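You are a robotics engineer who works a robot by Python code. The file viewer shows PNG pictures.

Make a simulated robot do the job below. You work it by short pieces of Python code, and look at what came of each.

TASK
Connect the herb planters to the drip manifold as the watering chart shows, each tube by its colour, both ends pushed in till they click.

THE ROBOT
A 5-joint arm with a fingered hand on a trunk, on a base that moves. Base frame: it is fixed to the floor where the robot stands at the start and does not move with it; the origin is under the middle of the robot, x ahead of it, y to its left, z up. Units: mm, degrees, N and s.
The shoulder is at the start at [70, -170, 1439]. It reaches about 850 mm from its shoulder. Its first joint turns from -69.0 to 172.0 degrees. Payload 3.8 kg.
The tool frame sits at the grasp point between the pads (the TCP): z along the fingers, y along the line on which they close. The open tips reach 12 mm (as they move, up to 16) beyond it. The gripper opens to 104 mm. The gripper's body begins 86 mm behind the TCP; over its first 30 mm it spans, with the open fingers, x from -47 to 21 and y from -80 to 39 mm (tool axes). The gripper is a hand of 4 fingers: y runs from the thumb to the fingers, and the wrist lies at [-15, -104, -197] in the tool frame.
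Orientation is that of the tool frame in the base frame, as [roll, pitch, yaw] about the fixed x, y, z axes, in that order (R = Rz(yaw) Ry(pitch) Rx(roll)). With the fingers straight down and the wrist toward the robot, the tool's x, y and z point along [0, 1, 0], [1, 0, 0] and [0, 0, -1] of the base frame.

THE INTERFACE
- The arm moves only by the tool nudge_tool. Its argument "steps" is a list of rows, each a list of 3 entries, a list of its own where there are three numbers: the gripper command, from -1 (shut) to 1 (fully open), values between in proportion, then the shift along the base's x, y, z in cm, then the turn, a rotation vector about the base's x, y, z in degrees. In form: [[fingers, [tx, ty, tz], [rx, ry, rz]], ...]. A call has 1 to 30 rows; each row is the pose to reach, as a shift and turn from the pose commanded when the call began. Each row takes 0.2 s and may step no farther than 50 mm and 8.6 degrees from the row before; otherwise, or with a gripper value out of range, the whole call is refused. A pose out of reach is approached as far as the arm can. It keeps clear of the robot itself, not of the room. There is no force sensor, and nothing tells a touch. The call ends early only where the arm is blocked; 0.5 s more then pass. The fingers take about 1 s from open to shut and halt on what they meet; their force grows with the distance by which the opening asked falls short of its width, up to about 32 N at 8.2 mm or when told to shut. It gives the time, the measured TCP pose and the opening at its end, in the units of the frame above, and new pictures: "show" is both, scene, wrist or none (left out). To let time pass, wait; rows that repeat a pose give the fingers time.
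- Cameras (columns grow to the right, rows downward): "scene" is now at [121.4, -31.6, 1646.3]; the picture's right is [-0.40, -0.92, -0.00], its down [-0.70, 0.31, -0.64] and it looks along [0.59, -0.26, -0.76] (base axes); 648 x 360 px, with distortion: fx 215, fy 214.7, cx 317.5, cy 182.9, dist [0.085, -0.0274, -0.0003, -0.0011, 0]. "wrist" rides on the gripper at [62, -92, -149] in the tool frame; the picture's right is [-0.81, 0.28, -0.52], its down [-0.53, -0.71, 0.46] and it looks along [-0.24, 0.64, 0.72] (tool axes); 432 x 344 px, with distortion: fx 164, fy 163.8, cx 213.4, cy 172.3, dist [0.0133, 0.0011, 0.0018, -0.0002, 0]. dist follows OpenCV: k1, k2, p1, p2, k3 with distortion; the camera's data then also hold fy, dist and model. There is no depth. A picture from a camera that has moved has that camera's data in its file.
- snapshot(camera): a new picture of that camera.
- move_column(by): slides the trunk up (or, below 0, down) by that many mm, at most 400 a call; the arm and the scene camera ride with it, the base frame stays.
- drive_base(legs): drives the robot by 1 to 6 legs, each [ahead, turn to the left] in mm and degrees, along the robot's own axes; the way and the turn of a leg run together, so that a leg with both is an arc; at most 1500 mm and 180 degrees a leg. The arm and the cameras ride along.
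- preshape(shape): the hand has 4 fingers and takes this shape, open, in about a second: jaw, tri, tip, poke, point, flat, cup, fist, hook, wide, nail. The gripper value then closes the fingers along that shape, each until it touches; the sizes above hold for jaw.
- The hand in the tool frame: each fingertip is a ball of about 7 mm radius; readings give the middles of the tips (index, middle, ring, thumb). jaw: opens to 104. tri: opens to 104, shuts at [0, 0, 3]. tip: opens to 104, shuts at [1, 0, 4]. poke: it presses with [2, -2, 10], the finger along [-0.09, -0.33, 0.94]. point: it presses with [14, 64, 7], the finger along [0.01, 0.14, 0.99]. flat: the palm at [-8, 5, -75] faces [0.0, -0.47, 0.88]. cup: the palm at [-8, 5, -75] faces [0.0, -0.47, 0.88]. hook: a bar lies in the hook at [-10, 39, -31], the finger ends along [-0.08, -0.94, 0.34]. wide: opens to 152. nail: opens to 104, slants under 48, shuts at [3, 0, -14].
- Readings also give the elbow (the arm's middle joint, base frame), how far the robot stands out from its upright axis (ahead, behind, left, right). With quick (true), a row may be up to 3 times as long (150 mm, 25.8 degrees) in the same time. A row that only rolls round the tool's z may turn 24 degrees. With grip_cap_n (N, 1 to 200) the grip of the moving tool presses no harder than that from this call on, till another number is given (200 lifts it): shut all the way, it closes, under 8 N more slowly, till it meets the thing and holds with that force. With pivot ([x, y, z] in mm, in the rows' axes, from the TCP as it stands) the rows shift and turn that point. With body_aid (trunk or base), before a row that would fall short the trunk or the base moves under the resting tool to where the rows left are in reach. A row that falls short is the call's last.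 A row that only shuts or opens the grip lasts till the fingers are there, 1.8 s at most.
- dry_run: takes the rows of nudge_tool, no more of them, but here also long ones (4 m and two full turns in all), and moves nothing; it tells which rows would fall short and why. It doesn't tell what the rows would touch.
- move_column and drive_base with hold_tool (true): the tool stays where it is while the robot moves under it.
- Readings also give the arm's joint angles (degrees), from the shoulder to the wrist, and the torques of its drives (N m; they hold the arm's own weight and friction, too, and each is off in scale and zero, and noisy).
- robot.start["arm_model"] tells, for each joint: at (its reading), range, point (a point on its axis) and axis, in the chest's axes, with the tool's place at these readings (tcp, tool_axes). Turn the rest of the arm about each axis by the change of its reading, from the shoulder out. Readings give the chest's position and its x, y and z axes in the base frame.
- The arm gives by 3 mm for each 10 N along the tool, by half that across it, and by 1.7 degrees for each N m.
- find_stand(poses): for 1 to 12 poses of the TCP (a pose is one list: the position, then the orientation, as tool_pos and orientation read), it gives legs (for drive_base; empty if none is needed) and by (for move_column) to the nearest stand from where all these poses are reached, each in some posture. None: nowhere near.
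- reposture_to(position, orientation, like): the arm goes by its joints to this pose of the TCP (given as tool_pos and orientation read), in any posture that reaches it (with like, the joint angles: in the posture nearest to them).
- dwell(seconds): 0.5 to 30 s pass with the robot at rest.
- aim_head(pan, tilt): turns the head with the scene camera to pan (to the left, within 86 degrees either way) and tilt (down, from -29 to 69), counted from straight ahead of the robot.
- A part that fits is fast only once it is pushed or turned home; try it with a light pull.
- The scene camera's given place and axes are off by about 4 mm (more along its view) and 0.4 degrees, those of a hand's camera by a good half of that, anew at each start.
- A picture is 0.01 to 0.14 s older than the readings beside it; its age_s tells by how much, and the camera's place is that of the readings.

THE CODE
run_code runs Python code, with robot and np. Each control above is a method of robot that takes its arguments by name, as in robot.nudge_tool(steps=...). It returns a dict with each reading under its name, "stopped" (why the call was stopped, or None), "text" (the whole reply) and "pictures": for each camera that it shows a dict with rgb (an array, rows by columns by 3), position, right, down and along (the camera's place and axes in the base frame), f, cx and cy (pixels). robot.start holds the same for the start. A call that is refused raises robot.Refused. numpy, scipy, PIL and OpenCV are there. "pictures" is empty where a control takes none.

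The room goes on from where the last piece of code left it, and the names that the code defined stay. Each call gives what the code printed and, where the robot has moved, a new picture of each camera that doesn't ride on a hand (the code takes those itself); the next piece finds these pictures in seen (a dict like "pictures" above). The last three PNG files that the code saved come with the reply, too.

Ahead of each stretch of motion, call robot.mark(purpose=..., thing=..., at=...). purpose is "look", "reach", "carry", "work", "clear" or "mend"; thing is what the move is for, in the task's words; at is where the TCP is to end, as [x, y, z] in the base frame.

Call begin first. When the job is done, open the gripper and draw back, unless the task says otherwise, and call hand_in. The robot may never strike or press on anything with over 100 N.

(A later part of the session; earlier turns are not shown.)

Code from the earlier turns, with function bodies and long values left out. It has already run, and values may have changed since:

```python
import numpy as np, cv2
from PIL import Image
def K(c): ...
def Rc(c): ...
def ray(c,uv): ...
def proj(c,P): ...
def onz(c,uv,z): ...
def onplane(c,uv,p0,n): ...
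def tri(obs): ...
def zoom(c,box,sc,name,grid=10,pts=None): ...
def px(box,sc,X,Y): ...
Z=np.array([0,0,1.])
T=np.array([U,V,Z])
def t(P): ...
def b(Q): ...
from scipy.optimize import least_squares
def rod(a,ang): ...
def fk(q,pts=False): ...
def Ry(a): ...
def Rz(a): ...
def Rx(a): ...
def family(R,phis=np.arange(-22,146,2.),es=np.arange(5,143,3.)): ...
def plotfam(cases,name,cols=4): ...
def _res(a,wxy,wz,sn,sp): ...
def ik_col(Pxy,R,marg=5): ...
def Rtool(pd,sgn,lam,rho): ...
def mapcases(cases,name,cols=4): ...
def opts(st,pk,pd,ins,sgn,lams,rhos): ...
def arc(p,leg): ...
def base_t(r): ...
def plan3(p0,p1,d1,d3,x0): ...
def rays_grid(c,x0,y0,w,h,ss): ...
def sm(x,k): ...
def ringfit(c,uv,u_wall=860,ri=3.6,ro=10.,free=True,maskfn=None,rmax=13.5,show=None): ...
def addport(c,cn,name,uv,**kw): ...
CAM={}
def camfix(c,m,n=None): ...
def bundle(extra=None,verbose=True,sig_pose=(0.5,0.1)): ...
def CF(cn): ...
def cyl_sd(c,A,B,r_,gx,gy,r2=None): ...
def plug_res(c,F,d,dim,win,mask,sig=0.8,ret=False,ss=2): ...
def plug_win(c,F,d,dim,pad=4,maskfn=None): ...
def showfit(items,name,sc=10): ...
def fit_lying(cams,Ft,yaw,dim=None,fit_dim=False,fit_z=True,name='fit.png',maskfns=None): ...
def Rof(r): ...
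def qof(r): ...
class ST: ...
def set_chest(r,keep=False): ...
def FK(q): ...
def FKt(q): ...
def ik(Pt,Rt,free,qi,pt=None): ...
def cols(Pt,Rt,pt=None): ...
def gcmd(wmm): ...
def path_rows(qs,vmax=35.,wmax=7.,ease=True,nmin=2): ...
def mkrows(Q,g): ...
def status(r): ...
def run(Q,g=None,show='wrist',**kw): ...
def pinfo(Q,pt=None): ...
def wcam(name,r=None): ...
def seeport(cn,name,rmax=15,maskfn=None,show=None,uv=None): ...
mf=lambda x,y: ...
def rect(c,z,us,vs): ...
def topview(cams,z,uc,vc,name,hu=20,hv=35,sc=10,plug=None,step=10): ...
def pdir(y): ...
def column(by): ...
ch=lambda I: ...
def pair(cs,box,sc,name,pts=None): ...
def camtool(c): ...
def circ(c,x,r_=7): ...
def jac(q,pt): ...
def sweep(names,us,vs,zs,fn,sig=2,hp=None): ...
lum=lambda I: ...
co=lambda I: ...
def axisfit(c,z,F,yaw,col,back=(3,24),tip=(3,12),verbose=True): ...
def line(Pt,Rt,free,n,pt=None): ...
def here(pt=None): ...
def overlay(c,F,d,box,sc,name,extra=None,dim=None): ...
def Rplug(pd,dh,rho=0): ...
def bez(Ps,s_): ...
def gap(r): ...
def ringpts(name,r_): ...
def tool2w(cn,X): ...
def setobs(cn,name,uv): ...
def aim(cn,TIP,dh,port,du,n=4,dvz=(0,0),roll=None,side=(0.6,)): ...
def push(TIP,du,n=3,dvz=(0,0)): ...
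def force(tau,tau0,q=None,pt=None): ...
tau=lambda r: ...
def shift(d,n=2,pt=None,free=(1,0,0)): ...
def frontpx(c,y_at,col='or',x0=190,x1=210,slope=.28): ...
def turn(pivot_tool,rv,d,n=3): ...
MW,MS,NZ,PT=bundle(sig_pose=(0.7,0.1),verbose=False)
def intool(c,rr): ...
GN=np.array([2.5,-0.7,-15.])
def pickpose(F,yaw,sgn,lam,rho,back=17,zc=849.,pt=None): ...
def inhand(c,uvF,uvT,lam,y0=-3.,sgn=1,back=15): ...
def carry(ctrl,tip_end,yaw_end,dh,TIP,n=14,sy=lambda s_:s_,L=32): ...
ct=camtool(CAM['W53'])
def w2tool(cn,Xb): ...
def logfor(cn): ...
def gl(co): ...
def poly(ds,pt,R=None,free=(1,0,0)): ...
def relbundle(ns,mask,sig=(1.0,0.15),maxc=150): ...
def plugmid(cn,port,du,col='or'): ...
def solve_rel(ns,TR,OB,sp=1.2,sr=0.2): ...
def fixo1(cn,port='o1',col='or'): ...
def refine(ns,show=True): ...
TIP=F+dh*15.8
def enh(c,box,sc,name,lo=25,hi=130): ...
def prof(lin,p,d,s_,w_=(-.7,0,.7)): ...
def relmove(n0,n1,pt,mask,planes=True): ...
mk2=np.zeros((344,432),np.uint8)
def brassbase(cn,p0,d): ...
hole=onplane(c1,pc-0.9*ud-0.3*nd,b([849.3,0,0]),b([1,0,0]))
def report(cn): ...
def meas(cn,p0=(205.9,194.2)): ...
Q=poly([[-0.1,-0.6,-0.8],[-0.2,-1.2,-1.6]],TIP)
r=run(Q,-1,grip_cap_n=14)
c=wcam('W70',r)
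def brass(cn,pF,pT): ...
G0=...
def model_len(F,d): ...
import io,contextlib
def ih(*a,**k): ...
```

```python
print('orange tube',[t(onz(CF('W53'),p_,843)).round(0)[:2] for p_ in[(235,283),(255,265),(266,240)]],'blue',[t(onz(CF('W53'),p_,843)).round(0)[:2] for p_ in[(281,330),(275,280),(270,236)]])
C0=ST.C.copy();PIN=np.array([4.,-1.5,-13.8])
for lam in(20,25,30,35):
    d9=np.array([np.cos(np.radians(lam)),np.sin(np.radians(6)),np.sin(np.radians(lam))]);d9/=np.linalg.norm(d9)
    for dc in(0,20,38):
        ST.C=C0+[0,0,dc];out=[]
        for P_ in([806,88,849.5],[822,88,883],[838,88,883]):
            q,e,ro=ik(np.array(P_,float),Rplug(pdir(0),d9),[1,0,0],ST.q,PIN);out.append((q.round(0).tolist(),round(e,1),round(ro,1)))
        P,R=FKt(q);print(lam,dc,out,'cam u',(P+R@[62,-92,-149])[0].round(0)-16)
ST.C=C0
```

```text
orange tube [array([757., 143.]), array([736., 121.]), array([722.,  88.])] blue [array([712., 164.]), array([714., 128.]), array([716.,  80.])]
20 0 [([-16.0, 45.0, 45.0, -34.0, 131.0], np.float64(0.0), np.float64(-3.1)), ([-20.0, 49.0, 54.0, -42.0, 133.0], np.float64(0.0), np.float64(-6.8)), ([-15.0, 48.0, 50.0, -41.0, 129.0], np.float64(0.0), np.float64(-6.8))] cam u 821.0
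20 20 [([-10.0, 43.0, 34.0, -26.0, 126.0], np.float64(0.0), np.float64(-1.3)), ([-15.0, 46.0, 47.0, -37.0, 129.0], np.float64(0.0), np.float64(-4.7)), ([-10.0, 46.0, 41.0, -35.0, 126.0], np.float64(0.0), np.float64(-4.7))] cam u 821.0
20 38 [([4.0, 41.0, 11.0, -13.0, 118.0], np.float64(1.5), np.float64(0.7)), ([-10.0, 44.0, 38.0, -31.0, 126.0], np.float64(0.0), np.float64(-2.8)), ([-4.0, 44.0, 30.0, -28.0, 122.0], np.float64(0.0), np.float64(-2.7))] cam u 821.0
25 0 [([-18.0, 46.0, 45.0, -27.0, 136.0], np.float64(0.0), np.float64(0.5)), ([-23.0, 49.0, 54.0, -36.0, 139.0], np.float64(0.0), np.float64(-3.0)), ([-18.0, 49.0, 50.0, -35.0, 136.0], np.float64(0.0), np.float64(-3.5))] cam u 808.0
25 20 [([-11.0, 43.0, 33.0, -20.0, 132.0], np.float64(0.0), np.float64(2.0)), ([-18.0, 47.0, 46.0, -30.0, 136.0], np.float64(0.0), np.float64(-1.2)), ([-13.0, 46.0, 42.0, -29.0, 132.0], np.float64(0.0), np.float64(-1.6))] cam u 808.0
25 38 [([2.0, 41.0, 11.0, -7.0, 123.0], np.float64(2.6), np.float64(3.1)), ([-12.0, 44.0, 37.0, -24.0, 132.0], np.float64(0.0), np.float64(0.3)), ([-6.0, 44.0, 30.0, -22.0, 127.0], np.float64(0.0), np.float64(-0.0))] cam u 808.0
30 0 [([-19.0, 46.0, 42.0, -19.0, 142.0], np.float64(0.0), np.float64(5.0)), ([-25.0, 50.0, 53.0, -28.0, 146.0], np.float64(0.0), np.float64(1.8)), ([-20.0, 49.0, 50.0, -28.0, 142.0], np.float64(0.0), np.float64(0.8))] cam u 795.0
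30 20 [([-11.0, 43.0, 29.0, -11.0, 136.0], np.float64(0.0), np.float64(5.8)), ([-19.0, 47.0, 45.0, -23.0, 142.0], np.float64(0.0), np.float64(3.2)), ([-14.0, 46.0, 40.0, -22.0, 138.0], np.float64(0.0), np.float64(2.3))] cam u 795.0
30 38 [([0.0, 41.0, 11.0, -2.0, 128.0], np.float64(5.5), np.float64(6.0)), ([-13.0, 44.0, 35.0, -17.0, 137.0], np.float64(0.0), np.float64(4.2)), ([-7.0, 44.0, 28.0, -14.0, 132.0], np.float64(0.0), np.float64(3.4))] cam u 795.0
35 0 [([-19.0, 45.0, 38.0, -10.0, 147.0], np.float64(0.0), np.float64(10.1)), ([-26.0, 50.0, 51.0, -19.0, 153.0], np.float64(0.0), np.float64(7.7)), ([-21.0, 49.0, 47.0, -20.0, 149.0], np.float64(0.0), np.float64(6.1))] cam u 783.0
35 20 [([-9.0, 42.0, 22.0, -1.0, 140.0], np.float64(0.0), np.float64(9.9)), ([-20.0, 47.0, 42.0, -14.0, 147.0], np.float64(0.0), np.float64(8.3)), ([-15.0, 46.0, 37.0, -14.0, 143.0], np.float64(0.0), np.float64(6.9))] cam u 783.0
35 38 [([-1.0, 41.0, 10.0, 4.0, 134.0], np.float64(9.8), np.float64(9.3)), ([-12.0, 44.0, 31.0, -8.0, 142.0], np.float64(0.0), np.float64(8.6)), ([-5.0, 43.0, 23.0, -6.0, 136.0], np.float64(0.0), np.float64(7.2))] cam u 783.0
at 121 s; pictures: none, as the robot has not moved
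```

```python
robot.mark(purpose='mend',thing='black tube, left plug: set it down to grip it straight',at=b([808,88,835]).round().tolist())
Rg=Rtool(pdir(1),1,30,0);X,R=here(GN);print(X.round(1))
q1,e,ro=ik(X+[-7,0,0],R,[1,0,0],ST.q,GN)
q2,e,ro=ik(np.array([802,88,883.5]),Rg,pdir(1),ST.q,GN);print(q2.round(1),e,ro)
Q=path_rows([q1,q2],vmax=12,wmax=5,ease=False);pinfo(Q,GN)
r=run(Q,-1,grip_cap_n=14);wcam('W71',r);TF=tau(r)
r=column(-28);c=wcam('W72');print(gap(r));force(tau(r),TF,pt=GN)
print('GN z',(t(r['tool_pos'])+T@Rof(r)@GN).round(1),t(tool2w('W72',GN)[0]).round(1),(lambda P,R:(P+R@GN).round(1))(*FKt(qof(r))))
pair([CAM['W71'],c],(160,150,260,240),8,'a.png')
Image.fromarray(c['rgb']).resize((1296,1032),Image.LANCZOS).save('b.png')
```

```text
[822.8  83.6 886.2]
[-28.1  49.9  58.4 -34.5 151.7] 4.000000005839643e-06 1.7819043560622396
[812.  83. 885.] x [0.92 0.24 0.3 ] y [ 0.21 -0.97  0.12] q [-24.  50.  56. -38. 131.]
[802.  83. 883.] x [0.92 0.18 0.35] y [ 0.16 -0.98  0.09] q [-26.  50.  57. -38. 137.]
[799.  84. 883.] x [0.91 0.12 0.4 ] y [ 0.11 -0.99  0.05] q [-27.  50.  58. -37. 142.]
[799.  86. 883.] x [0.89 0.06 0.45] y [ 0.06 -1.    0.01] q [-28.  50.  58. -36. 147.]
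[802.  88. 883.] x [ 0.87 -0.    0.5 ] y [ 0.02 -1.   -0.03] q [-28.  50.  58. -35. 152.]
t 122.3 stop None | tcp [806.7  90.6 866.3] err [-0.7  2.8 -2.9] rot err [0.3  0.28 0.1 ] | w 5.1 tips [3.9, 9.1, -13.9] [5.2, -12.0, -15.9]
   q [-28.1  49.6  58.3 -34.2 151.5] dq [-0.01 -0.3  -0.13  0.34 -0.25] tau [-1.05 13.87  1.03 -0.28  0.02]
t 123.3 stop None | tcp [806.6  89.8 839.1] err [-0.8  2.  -2.1] rot err [0.21 0.28 0.25] | w 5.1 tips [3.9, 9.1, -13.9] [5.2, -12.0, -15.9]
   q [-27.4  49.3  57.4 -33.8 150.8] dq [ 0.69 -0.6  -1.03  0.74 -0.95] tau [-0.46 12.84  0.58 -0.2  -0.05]
   chest [500.3, 458.6, 1421.5] [ 499.7  458.4 1419.5]
21.1
F on hand [-3.2  2.6  6.6] +- [1.9 1.6 2.8] resid [ 0.47 -0.04  0.07 -0.02 -0.02]
GN z [801.3  89.9 853.4] [801.   89.3 852.2] [800.4  88.9 850.9]
at 123 s; pictures: scene, a.png, b.png
```

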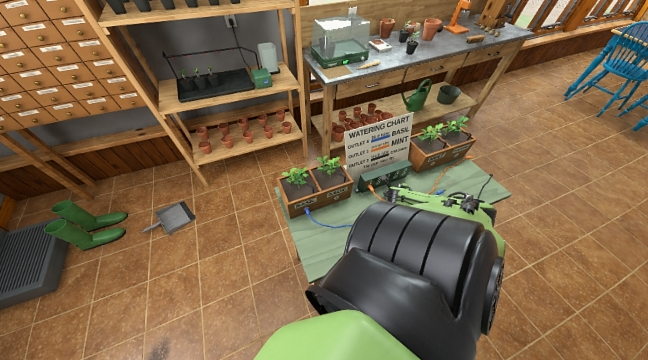

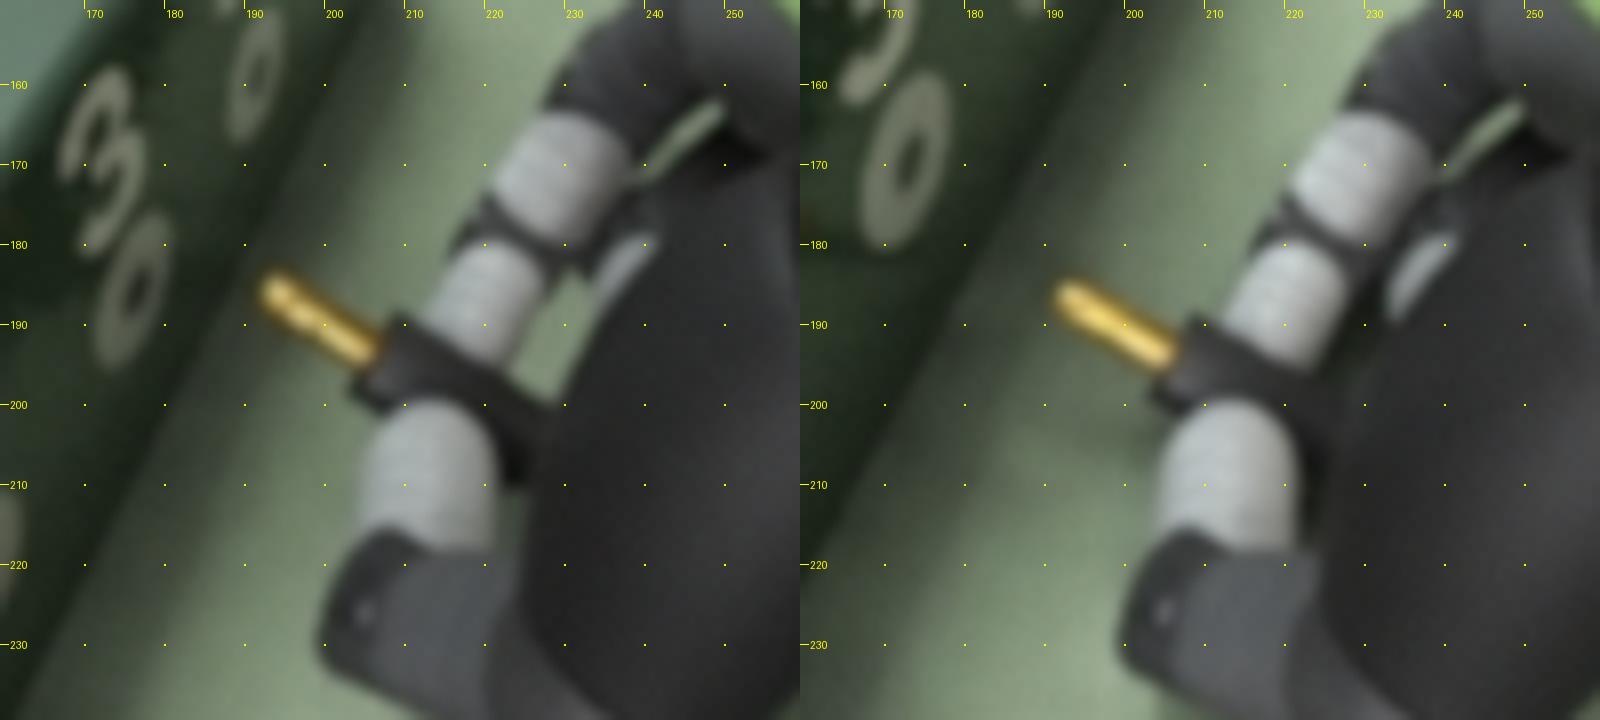

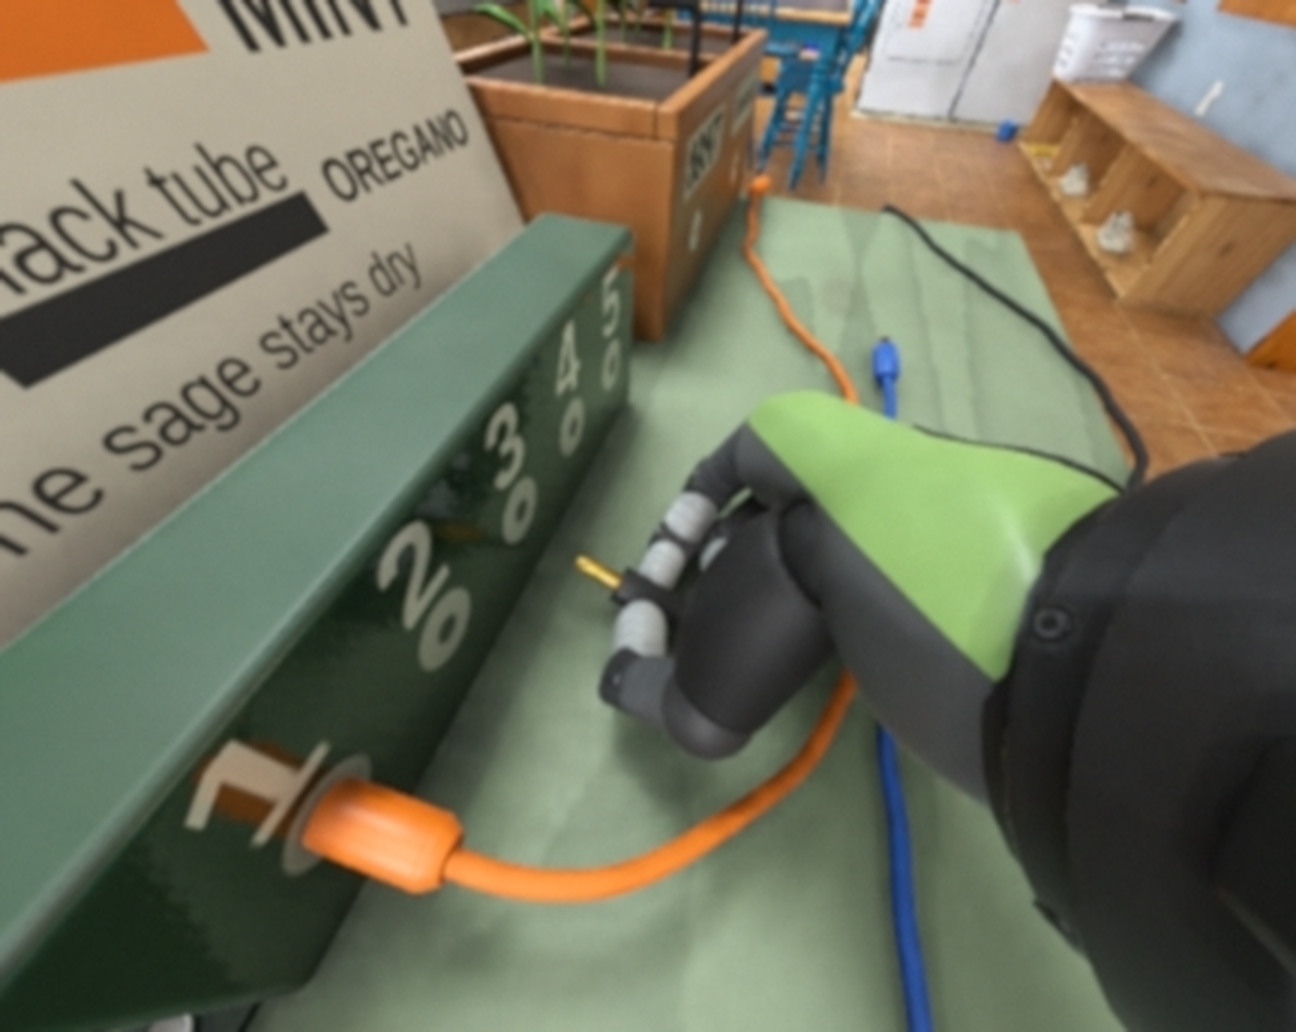

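```python
ims=[]
for cn in['W71','W72']:
    c=CAM[cn];c2=dict(c);c2['rgb']=((c['rgb'].astype(float)-15)/(90-15)*255).clip(0,255).astype('uint8');zoom(c2,(135,150,215,215),11,'a.png');ims.append(np.array(Image.open('a.png')))
Image.fromarray(np.hstack(ims)).save('a.png')
overlay(CF('W72'),b(PT['o1']),b([1,0,0]),(85,105,225,305),6,'b.png',extra=[ringpts(n,10) for n in ['o1','o2','o3','o4','o5']])
```

```text
at 123 s; pictures: a.png, b.png
```

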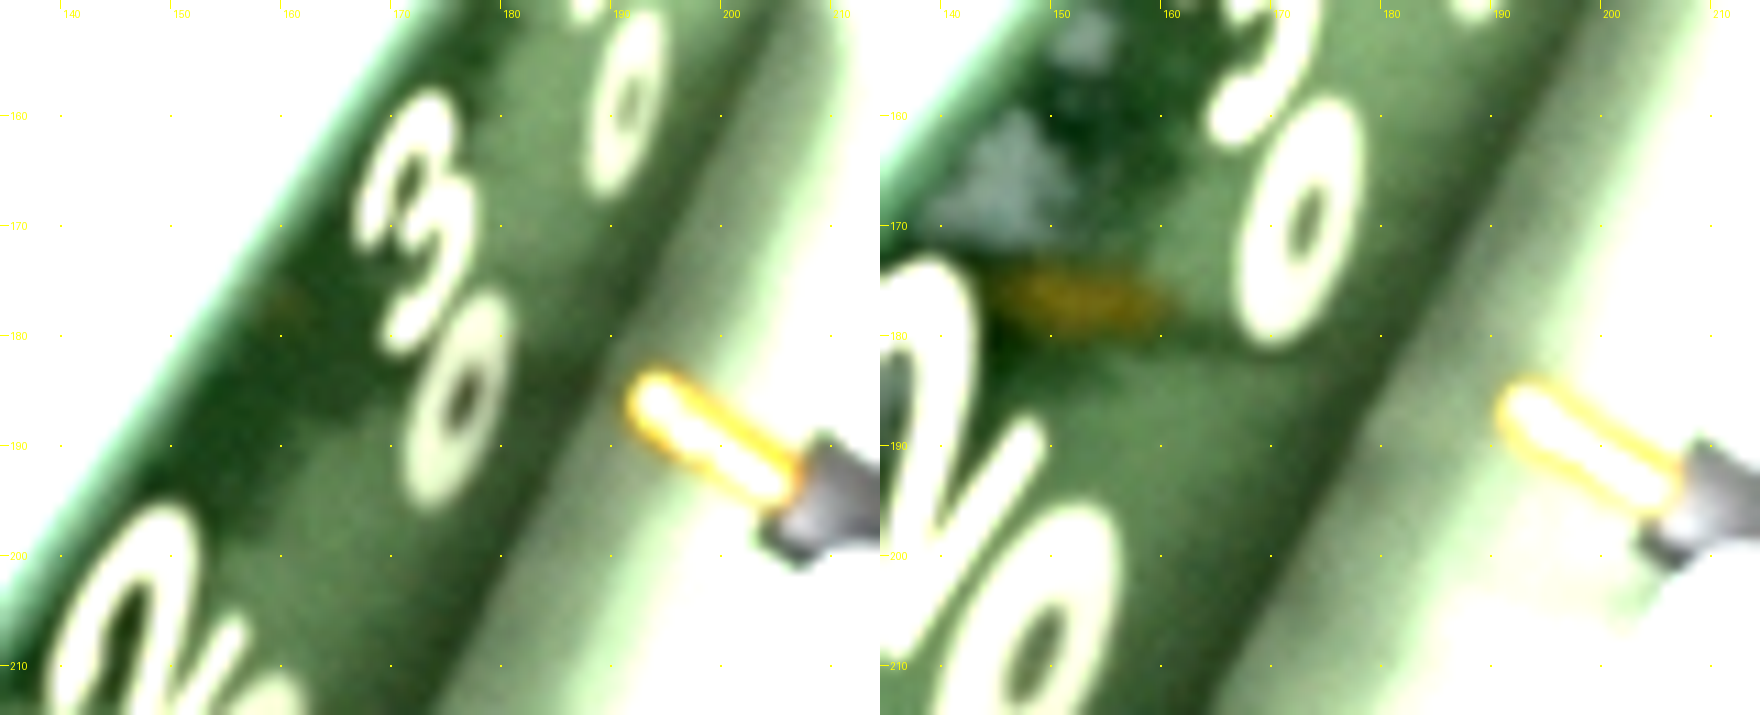

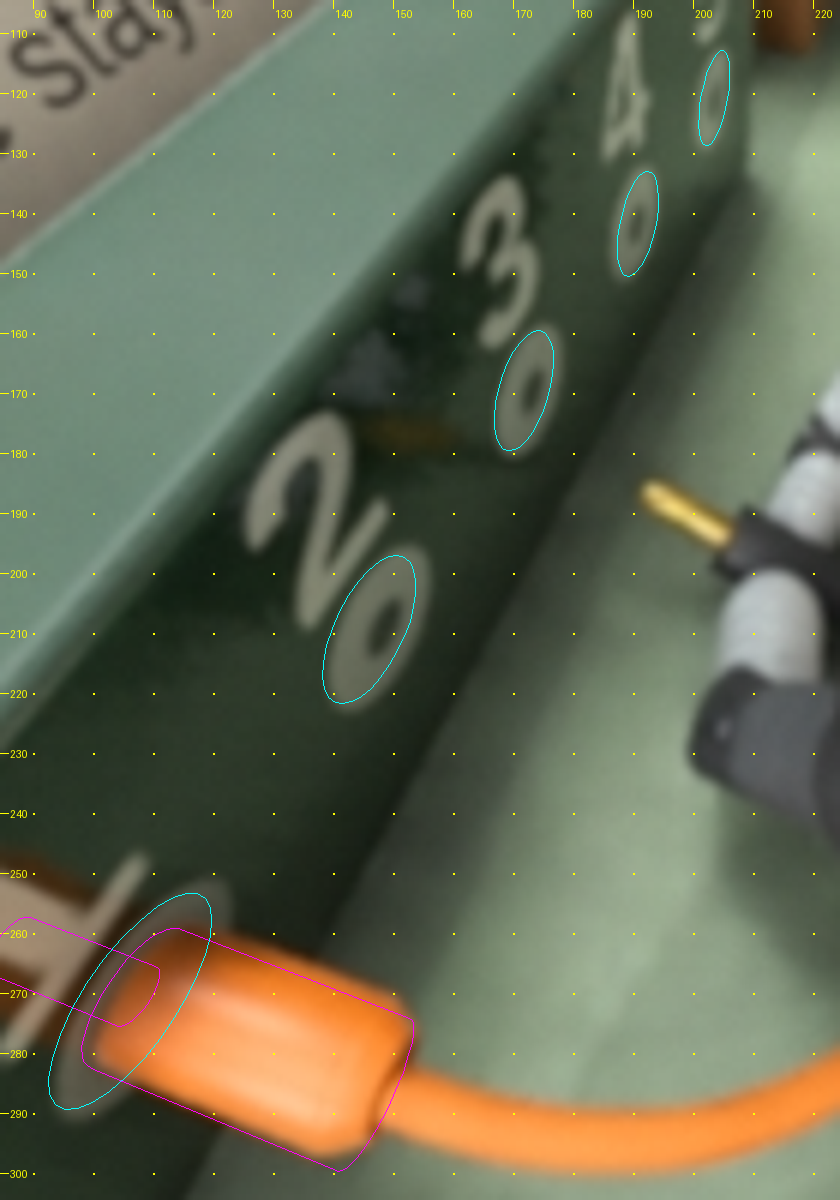

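```python
for k,n in enumerate(['o1','o2','o3','o4','o5']): PT[n]=np.array([849.,176.2-44.1*k,879.4])
def ringcen(cn,uv,port):
    o=ringfit(CF(cn),uv,u_wall=849.,rmax=13.2,free=False,ri=3.6,ro=10.9);return o[0],o[3]
def pnp(cn,obs,sp=1.3,sr=.15):
    c1=camfix(CAM[cn],MW);X=np.array([b(PT[k]) for k in obs]);uv=np.array(list(obs.values()))
    f=lambda x:np.r_[((proj(camfix(c1,x),X)-uv)/.25).ravel(),x/[sp,sp,sp,sr,sr,sr]]
    so=least_squares(f,np.zeros(6));NZ[cn]=so.x;print(cn,so.x.round(2),'res px',(so.fun[:-6]*.25).round(2),t(CF(cn)['position']).round(1))
obs={}
for k,uv in dict(o2=(147.3,209.3),o3=(172.3,169.8),o4=(190.7,142),o5=(203.4,120.8)).items():
    obs[k],e=ringcen('W72',uv,k);print(k,obs[k].round(2),round(e,1))
obs['o1']=np.array([108.3,270.3])
pnp('W72',obs)
def mirror_tri(cn,uvD,uvR,uw):
    c=CF(cn);o=t(c['position']);d1=T@ray(c,uvD);d2=T@ray(c,uvR);o2=o.copy();o2[0]=2*uw-o[0];d2=d2*[-1,1,1]
    s_=np.linalg.lstsq(np.array([d1,-d2]).T,o2-o,rcond=None)[0];X=o+s_[0]*d1;return X,np.linalg.norm(X-o2-s_[1]*d2)
rgb=CAM['W72']['rgb']/255.;lin=rgb**2.2;y=lin[...,0]-.6*lin[...,1]-.4*lin[...,2]
print((y[173:182,142:164]*1000).round().astype(int))
B_,E_,L_,an=brass('W72',(205.7,193.5),(192.3,186));print(B_,E_,L_,an)
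for uw in(849,849.5):
  for uD,uR in[(E_,(160,177.7)),((B_+E_)/2,(153,177)),(B_,(146,176.3))]:
    X,e=mirror_tri('W72',uD,uR,uw);print(uw,X.round(1),round(e,2),'tool',w2tool('W72',b(X)).round(1))
```

```text
o2 [148.26 208.78] 6.2
o3 [173.03 169.27] 6.2
o4 [190.45 141.13] 7.0
o5 [203.18 121.49] 4.5
W72 [-1.19  0.91  0.4   0.21  0.02 -0.05] res px [-0.53  0.13 -0.19  0.08 -0.01  0.42  0.33 -0.62  0.36 -0.06] [ 785.2  176.5 1000.9]
[[-2 -2 -3 -3 -3 -2 -2 -1 -1 -2 -2 -3 -2 -2 -2 -2 -4 -5 -7 -7 -8 -7]
 [-2 -2 -1 -2 -1  0  1  2  3  2  1  1  0  1  1  1 -1 -3 -5 -6 -7 -8]
 [-1 -1 -1  0  1  2  4  7  7  6  5  5  4  4  4  3  2  0 -1 -4 -6 -5]
 [ 1 -1 -1  0  2  4  6  8 10  9  9  9  9  9  9  7  5  4  2 -1 -3 -5]
 [ 4 -1 -1  0  1  3  5  6  9 10 10 11 10 10 10  8  7  6  3  1 -1 -5]
 [ 7  0 -1 -1  0  1  3  5  6  8  8  9  8  8  9  7  7  5  3  1 -1 -4]
 [ 8  0 -2 -2 -1 -1  0  2  3  6  6  6  4  3  4  5  4  2  0 -2 -2 -4]
 [ 8  0 -2 -2 -2 -2 -2 -1  1  2  2  2  1 -1  0  1  0  0 -3 -4 -4 -5]
 [ 7  0 -2 -2 -3 -3 -2 -2 -3 -2 -2 -1 -3 -3 -3 -3 -3 -3 -5 -5 -6 -5]]
[205.55402707 193.96533975] [192.60774474 186.29094898] 15.050000000000214 30.658920571732573
849 [830.2  87.2 858.4] 0.73 tool [30.3  2.1 -7.1]
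849 [822.3  88.9 857.6] 0.11 tool [ 23.    0.2 -10.2]
849 [814.5  90.8 857. ] 0.47 tool [ 16.   -1.9 -13.5]
849.5 [830.5  86.5 857.3] 0.74 tool [30.   2.8 -6. ]
849.5 [822.6  88.2 856.4] 0.11 tool [22.7  0.9 -9.1]
849.5 [814.8  90.2 855.9] 0.47 tool [ 15.7  -1.2 -12.4]
at 123 s; pictures: none, as the robot has not moved
```

```python
TF=tau(ST.r)
r=column(-5);force(tau(r),TF,pt=GN);wcam('W73')
r=run([ST.q],gcmd(24),grip_cap_n=6);c=wcam('W74',r);force(tau(r),TF,pt=GN)
print('GN',(t(r['tool_pos'])+T@Rof(r)@GN).round(1),t(tool2w('W74',GN)[0]).round(1),(lambda P,R:(P+R@GN).round(1))(*FKt(qof(r))))
pair([CAM['W73'],c],(160,150,260,240),8,'a.png')
topview([CF('W74')],846.5,812,88,'b.png',hu=35,hv=35,sc=12)
```

```text
t 124.1 stop None | tcp [806.4  89.2 835.4] err [-1.   1.4 -0.8] rot err [0.21 0.28 0.25] | w 5.6 tips [3.6, 8.0, -15.1] [4.4, -12.8, -15.0]
   q [-27.3  49.3  57.3 -33.8 150.6] dq [ 0.79 -0.6  -1.13  0.74 -1.15] tau [-1.06 11.83  0.85 -0.33 -0.04]
   chest [500.1, 459.7, 1417.5] [ 499.7  458.4 1414.5]
F on hand [ 3.8 -2.5 -3.3] +- [1.9 1.6 2.8] resid [ 0.22 -0.25  0.02 -0.01  0.04]
t 126.4 stop None | tcp [805.6  89.1 836.2] err [-1.8  1.3 -0. ] rot err [-0.14  0.38  0.15] | w 25.0 tips [1.4, 20.3, -13.3] [1.7, -20.0, -15.1]
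   q [-27.5  49.5  57.4 -34.1 150.8] dq [ 0.59 -0.4  -1.03  0.44 -0.95] tau [-1.16 10.51  1.23  0.25 -0.12]
F on hand [-0.  -2.   3.9] +- [1.9 1.6 2.8] resid [-0.82  0.02 -0.12  0.03  0.05]
GN [800.3  89.3 850.5] [799.9  89.2 847.6] [800.4  86.6 847.4]
at 127 s; pictures: scene, a.png, b.png
```

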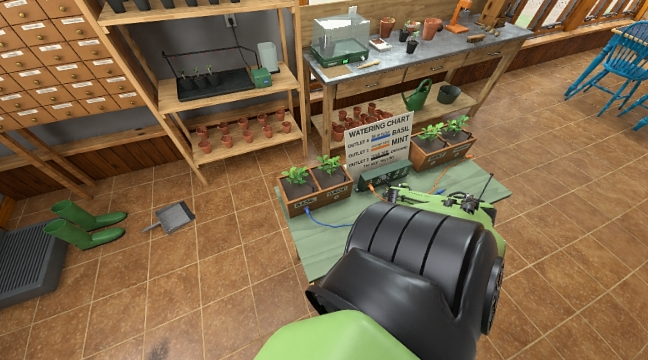

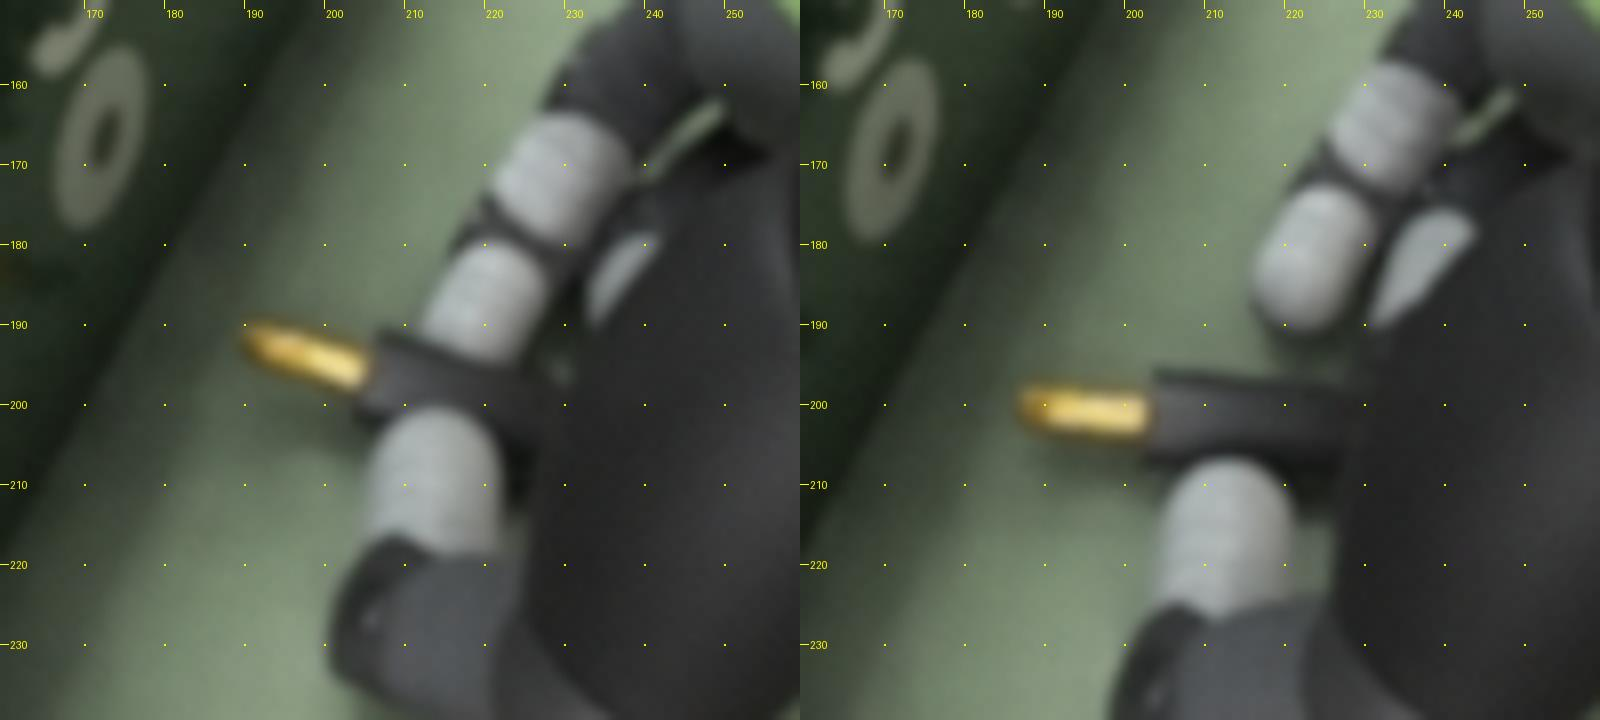

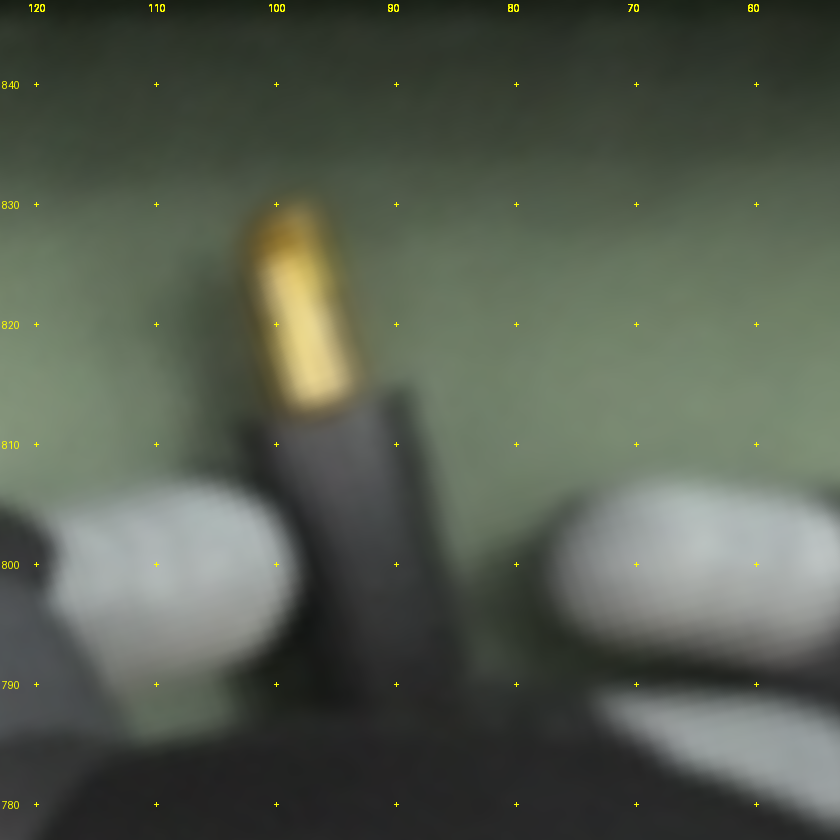

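```python
X,R=here(GN);print(X.round(1))
R1=rod(Z,np.radians(12))@R;q1,e,ro=ik(X+[-0.8,2.2,1.5],rod(Z,np.radians(6))@R,pdir(7),ST.q,GN);q2,e,ro=ik(X+[-1.3,4,0],R1,pdir(13),q1,GN);print(q2.round(1),ro);pinfo([q1,q2],GN)
r=run([q1,q2],gcmd(24),grip_cap_n=6);wcam('W75',r);force(tau(r),TF,pt=GN)
topview([CF('W75')],846.5,812,90,'b.png',hu=35,hv=35,sc=12)
zoom(CAM['W75'],(160,150,260,240),8,'a.png')
print('GN',(t(r['tool_pos'])+T@Rof(r)@GN).round(1),t(tool2w('W75',GN)[0]).round(1),(lambda P,R:(P+R@GN).round(1))(*FKt(qof(r))))
```

```text
[802.   88.  850.5]
[-31.6  51.4  56.1 -20.3 147.2] 2.727950310022218
[801.  90. 852.] x [0.86 0.08 0.5 ] y [ 0.12 -0.99 -0.06] q [-31.  51.  58. -28. 150.]
[801.  92. 850.] x [0.85 0.16 0.5 ] y [ 0.22 -0.97 -0.08] q [-32.  51.  56. -20. 147.]
t 127.9 stop None | tcp [804.4  93.6 834.7] err [-1.4 -0.  -1.5] rot err [-0.09 -0.02 -0.35] | w 23.4 tips [1.5, 18.0, -15.2] [1.7, -20.0, -15.1]
   q [-30.8  50.9  55.  -20.  146.6] dq [ 0.77 -0.53 -1.09  0.32 -0.63] tau [-0.38 11.54  0.98  0.4  -0.09]
F on hand [-0.3 -2.7  1.9] +- [2.8 1.5 3.8] resid [-0.57  0.06 -0.83  0.07  0.03]
GN [799.3  92.1 849. ] [799.4  92.3 848. ] [799.4  90.6 847.3]
at 128 s; pictures: scene, b.png, a.png
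```

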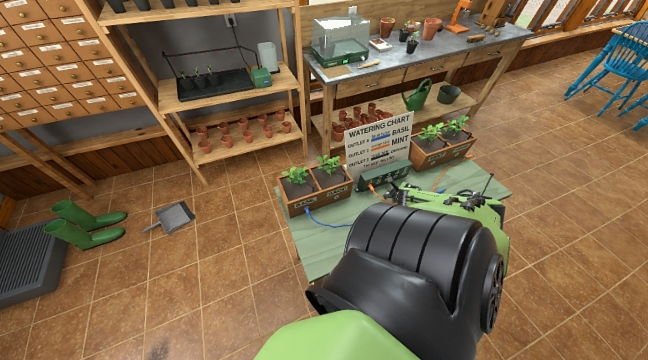

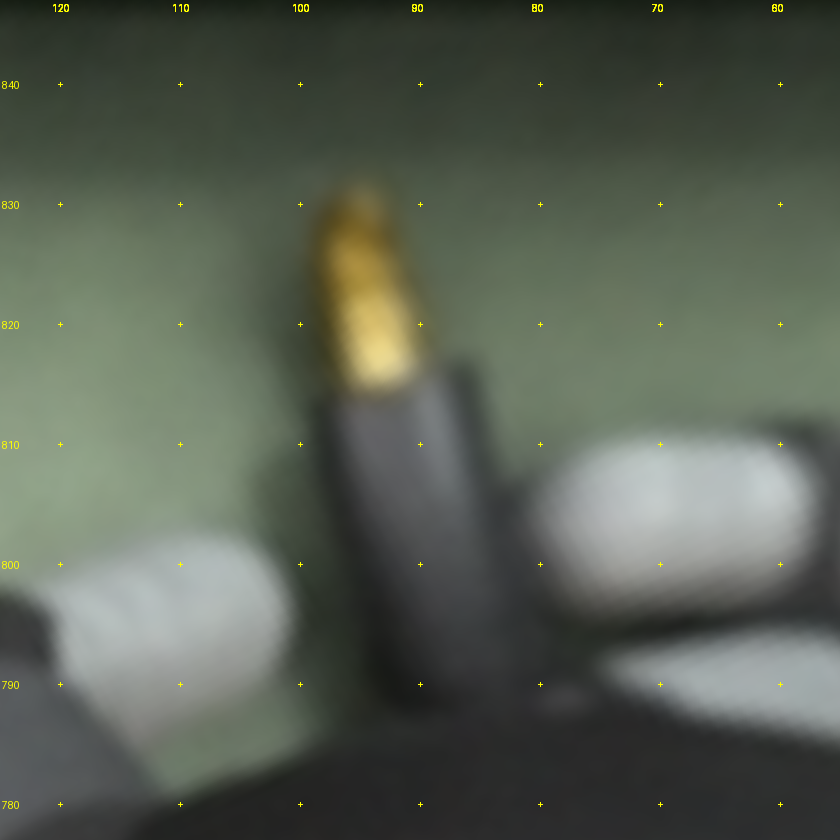

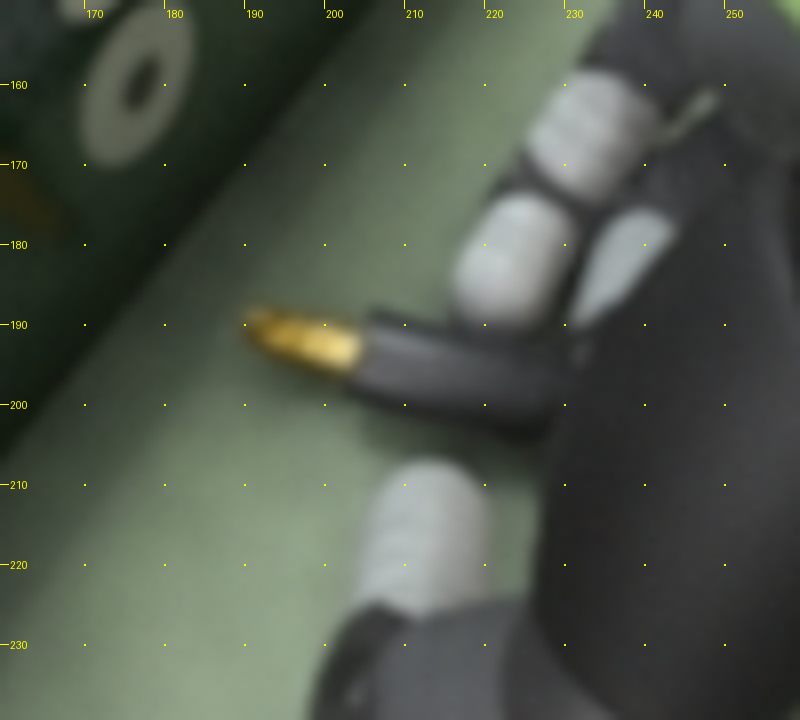

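```python
r=run([ST.q,ST.q],-1,grip_cap_n=6);print(gap(r));wcam('W76',r);force(tau(r),TF,pt=GN)
robot.mark(purpose='carry',thing='black tube, left plug to outlet 3',at=b([808,90,868]).round().tolist())
r=column(10);wcam('W77');print(gap(r))
pair([CAM['W75'],CAM['W76'],CAM['W77']],(150,150,240,230),7,'a.png')
```

```text
t 129.7 stop None | tcp [805.3  94.7 835.8] err [-0.5  1.1 -0.4] rot err [ 0.17  0.03 -0.1 ] | w 8.3 tips [4.4, 9.6, -13.4] [2.7, -13.7, -15.1]
   q [-30.6  50.8  54.8 -19.6 146.5] dq [ 0.97 -0.63 -1.29  0.72 -0.73] tau [-1.330e+00  1.189e+01  9.000e-01  1.000e-02 -8.000e-02]
23.299999999999997
F on hand [ 3.8 -3.  -3.3] +- [2.8 1.5 3.8] resid [-0.19 -0.01 -0.27  0.02  0.01]
t 130.5 stop None | tcp [804.   95.1 843.3] err [-1.8  1.5 -2.9] rot err [ 0.25  0.04 -0.15] | w 7.4 tips [2.9, 10.7, -13.8] [2.7, -13.7, -15.1]
   q [-32.1  51.5  56.7 -20.5 147.9] dq [-0.53  0.07  0.61 -0.18  0.67] tau [-1.76 13.99  0.71 -0.12  0.  ]
   chest [499.9, 458.6, 1421.7] [ 499.7  458.4 1424.5]
24.4
at 131 s; pictures: scene, a.png
```

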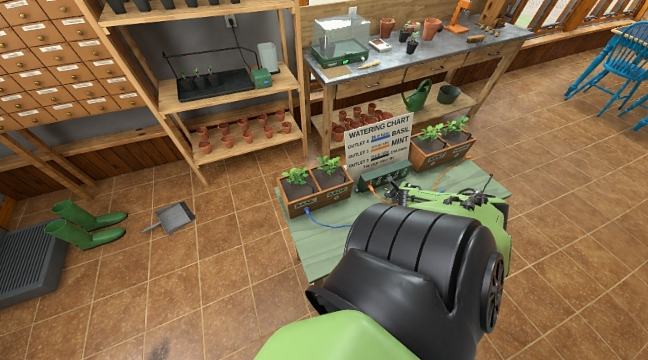

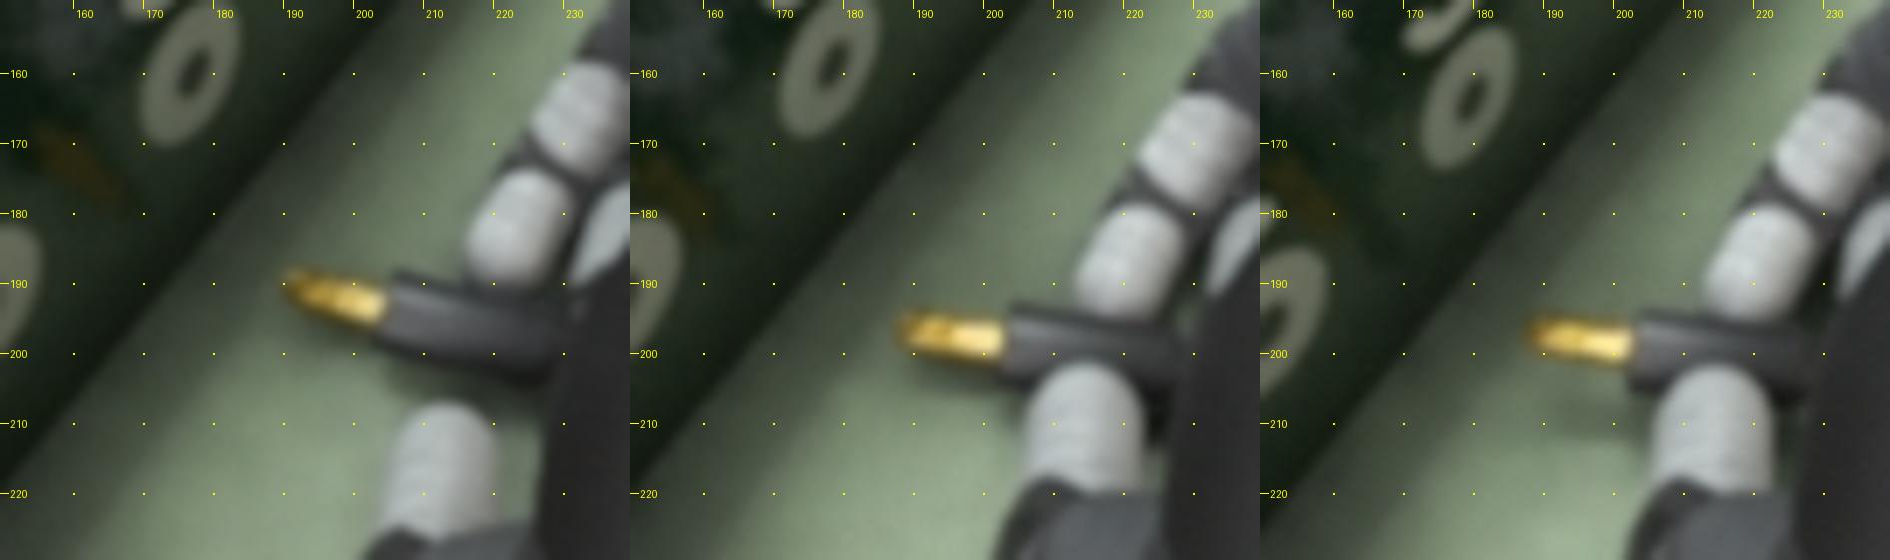

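```python
def autopnp(cn,ports=('o2','o3','o4','o5'),extra=None):
    NZ.pop(cn,None);obs={}
    for it in range(2):
        for k in ports: obs[k],e=ringcen(cn,proj(CF(cn),b(PT[k]))[0],k)
        if extra: obs.update(extra)
        with contextlib.redirect_stdout(io.StringIO() if it==0 else __import__('sys').stdout): pnp(cn,obs)
for cn in['W75','W76','W77']: autopnp(cn)
for cn,a1,a2 in[('W75',(204.3,193.3),(190.3,190.3)),('W76',(202.8,198.2),(188,197.2)),('W77',(202.8,198.6),(188,197.4))]:
    B_,E_,L_,an=brass(cn,a1,a2);print(cn,B_.round(1),E_.round(1),round(L_,1),round(an,1))
    if cn!='W77':
        A9=onz(CF(cn),B_,846.5);B9=onz(CF(cn),E_,846.5);a9=w2tool(cn,A9);d9=w2tool(cn,B9)-a9;d9/=np.linalg.norm(d9);print('  table',t(A9).round(1),t(B9).round(1),'tool',a9.round(1),d9.round(3),'pinch',(a9-14*d9).round(1))
    lin=(CAM[cn]['rgb']/255.)**2.2;y=lin[...,0]-.6*lin[...,1]-.4*lin[...,2]
ims=[]
for cn in['W75','W76','W77']:
    lin=(CAM[cn]['rgb']/255.)**2.2;y=lin[...,0]-.6*lin[...,1]-.4*lin[...,2];c2=dict(CAM[cn]);c2['rgb']=np.repeat(((y+.006)/.014*255).clip(0,255)[...,None],3,2).astype('uint8');zoom(c2,(140,158,180,198),15,'a.png');ims.append(np.array(Image.open('a.png')))
Image.fromarray(np.hstack(ims)).save('a.png')
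```

```text
W75 [-0.52 -0.97 -0.86  0.06  0.01  0.03] res px [-0.01 -0.04 -0.07 -0.02 -0.05  0.17  0.14 -0.16] [ 767.1  167.1 1002.5]
W76 [-0.72 -1.86 -0.66  0.08  0.    0.05] res px [-0.01 -0.06 -0.08 -0.06 -0.04  0.21  0.13 -0.15] [ 767.6  167.6 1001.8]
W77 [-0.35 -0.14  0.09  0.03 -0.01 -0.02] res px [ 0.07 -0.02 -0.07  0.   -0.07  0.15  0.04 -0.15] [ 767.5  168.2 1010.6]
W75 [203.6 193.4] [190.5 190.1] 13.5 14.2
  table [816.8  92.  846.5] [831.5  95.5 846.5] tool [15.3  3.4 -4.6] [ 0.865 -0.013  0.502] pinch [  3.2   3.5 -11.6]
W76 [202.2 198.4] [189.5 196.7] 12.8 7.5
  table [815.5  99.6 846.5] [828.2 104.6 846.5] tool [14.9 -3.3 -5.3] [ 0.85  -0.144  0.507] pinch [  3.1  -1.3 -12.4]
W77 [201.9 198.9] [189.5 197.4] 12.5 6.7
at 131 s; pictures: a.png
```

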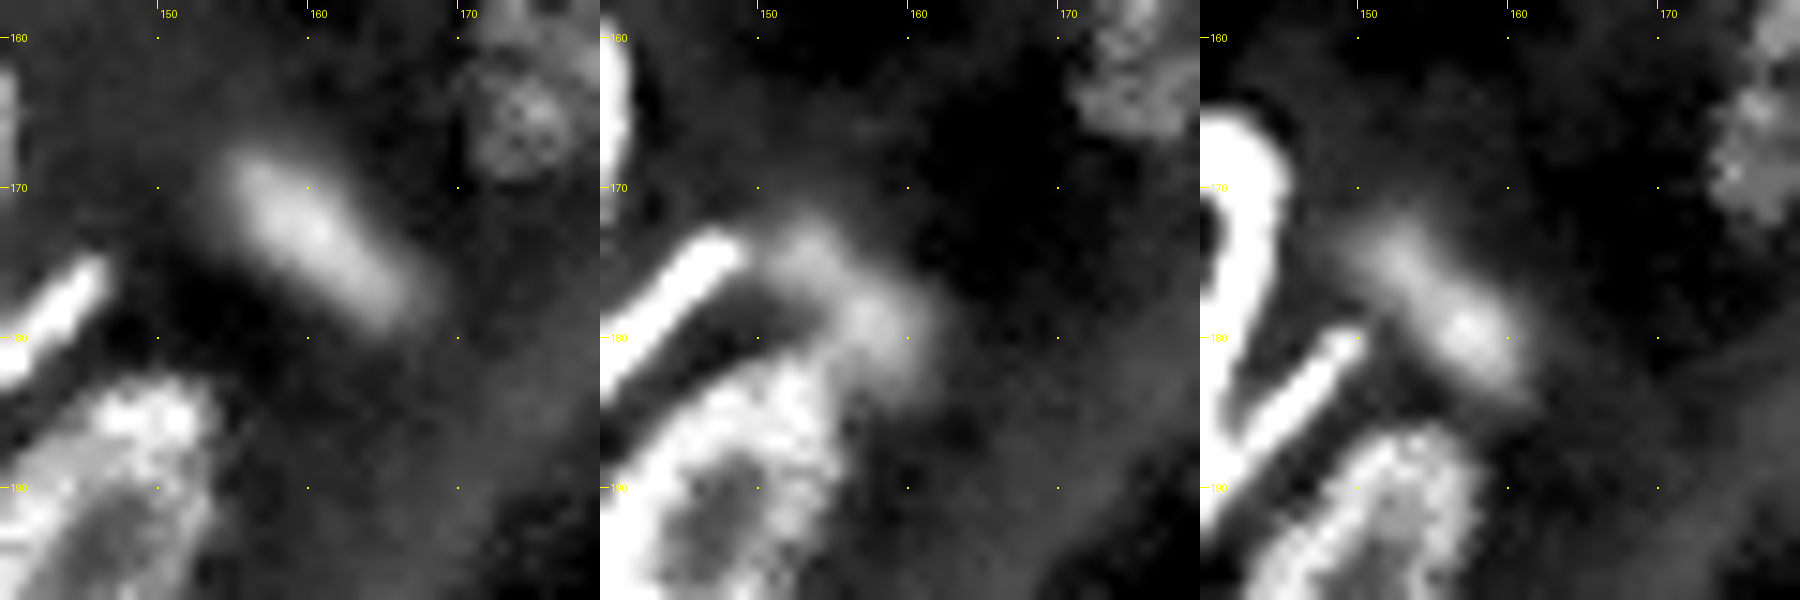

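```python
for cn,pairs in[('W75',[((204,193.4),(155,169)),((197,191.8),(160.7,173.6)),((190,190),(166.5,178.3))]),('W77',[((202.7,198.9),(151.3,173.2)),((195.6,198.1),(155.7,178.3)),((188.6,197.3),(160,183.3))])]:
  for uw in(849,849.5):
    for uD,uR in pairs:
        X,e=mirror_tri(cn,uD,uR,uw);print(cn,uw,X.round(1),round(e,2),'tool',w2tool(cn,b(X)).round(1))
for lam in (27,30): inhand(ct,(202.7,198.9),(188.6,197.4),lam,y0=-1.5,back=14)
```

```text
W75 849 [815.5  93.3 849.6] 0.02 tool [15.9  1.6 -7.7]
W75 849 [823.9  94.2 847.1] 0.0 tool [22.   2.8 -1.4]
W75 849 [832.7  95.  845. ] 0.16 tool [28.5  4.   4.8]
W75 849.5 [815.8  92.9 848.7] 0.02 tool [15.6  2.1 -6.8]
W75 849.5 [824.3  93.7 846.1] 0.0 tool [21.7  3.4 -0.5]
W75 849.5 [833.1  94.6 844. ] 0.17 tool [28.3  4.6  5.7]
W77 849 [814.2 100.8 855.4] 0.73 tool [14.4 -4.  -5.9]
W77 849 [821.9 102.8 853.3] 0.94 tool [20.3 -4.  -0.1]
W77 849 [829.6 105.  851.6] 1.01 tool [26.3 -4.3  5.5]
W77 849.5 [814.4 100.4 854.5] 0.73 tool [14.2 -3.5 -5.1]
W77 849.5 [822.2 102.4 852.3] 0.94 tool [20.  -3.5  0.8]
W77 849.5 [830.  104.6 850.6] 1.02 tool [26.1 -3.8  6.4]
lam 27 yaw -12.3 F [14.7 -4.5 -6.7] tip [28.5 -7.8  0.3] at pinch [  2.5  -1.5 -12.9] tip px [187.6 197.3]
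lam 30 yaw -10.5 F [14.5 -4.  -6. ] tip [27.9 -6.9  1.8] at pinch [  2.5  -1.5 -12.9] tip px [187.8 197.3]
at 131 s; pictures: none, as the robot has not moved
```

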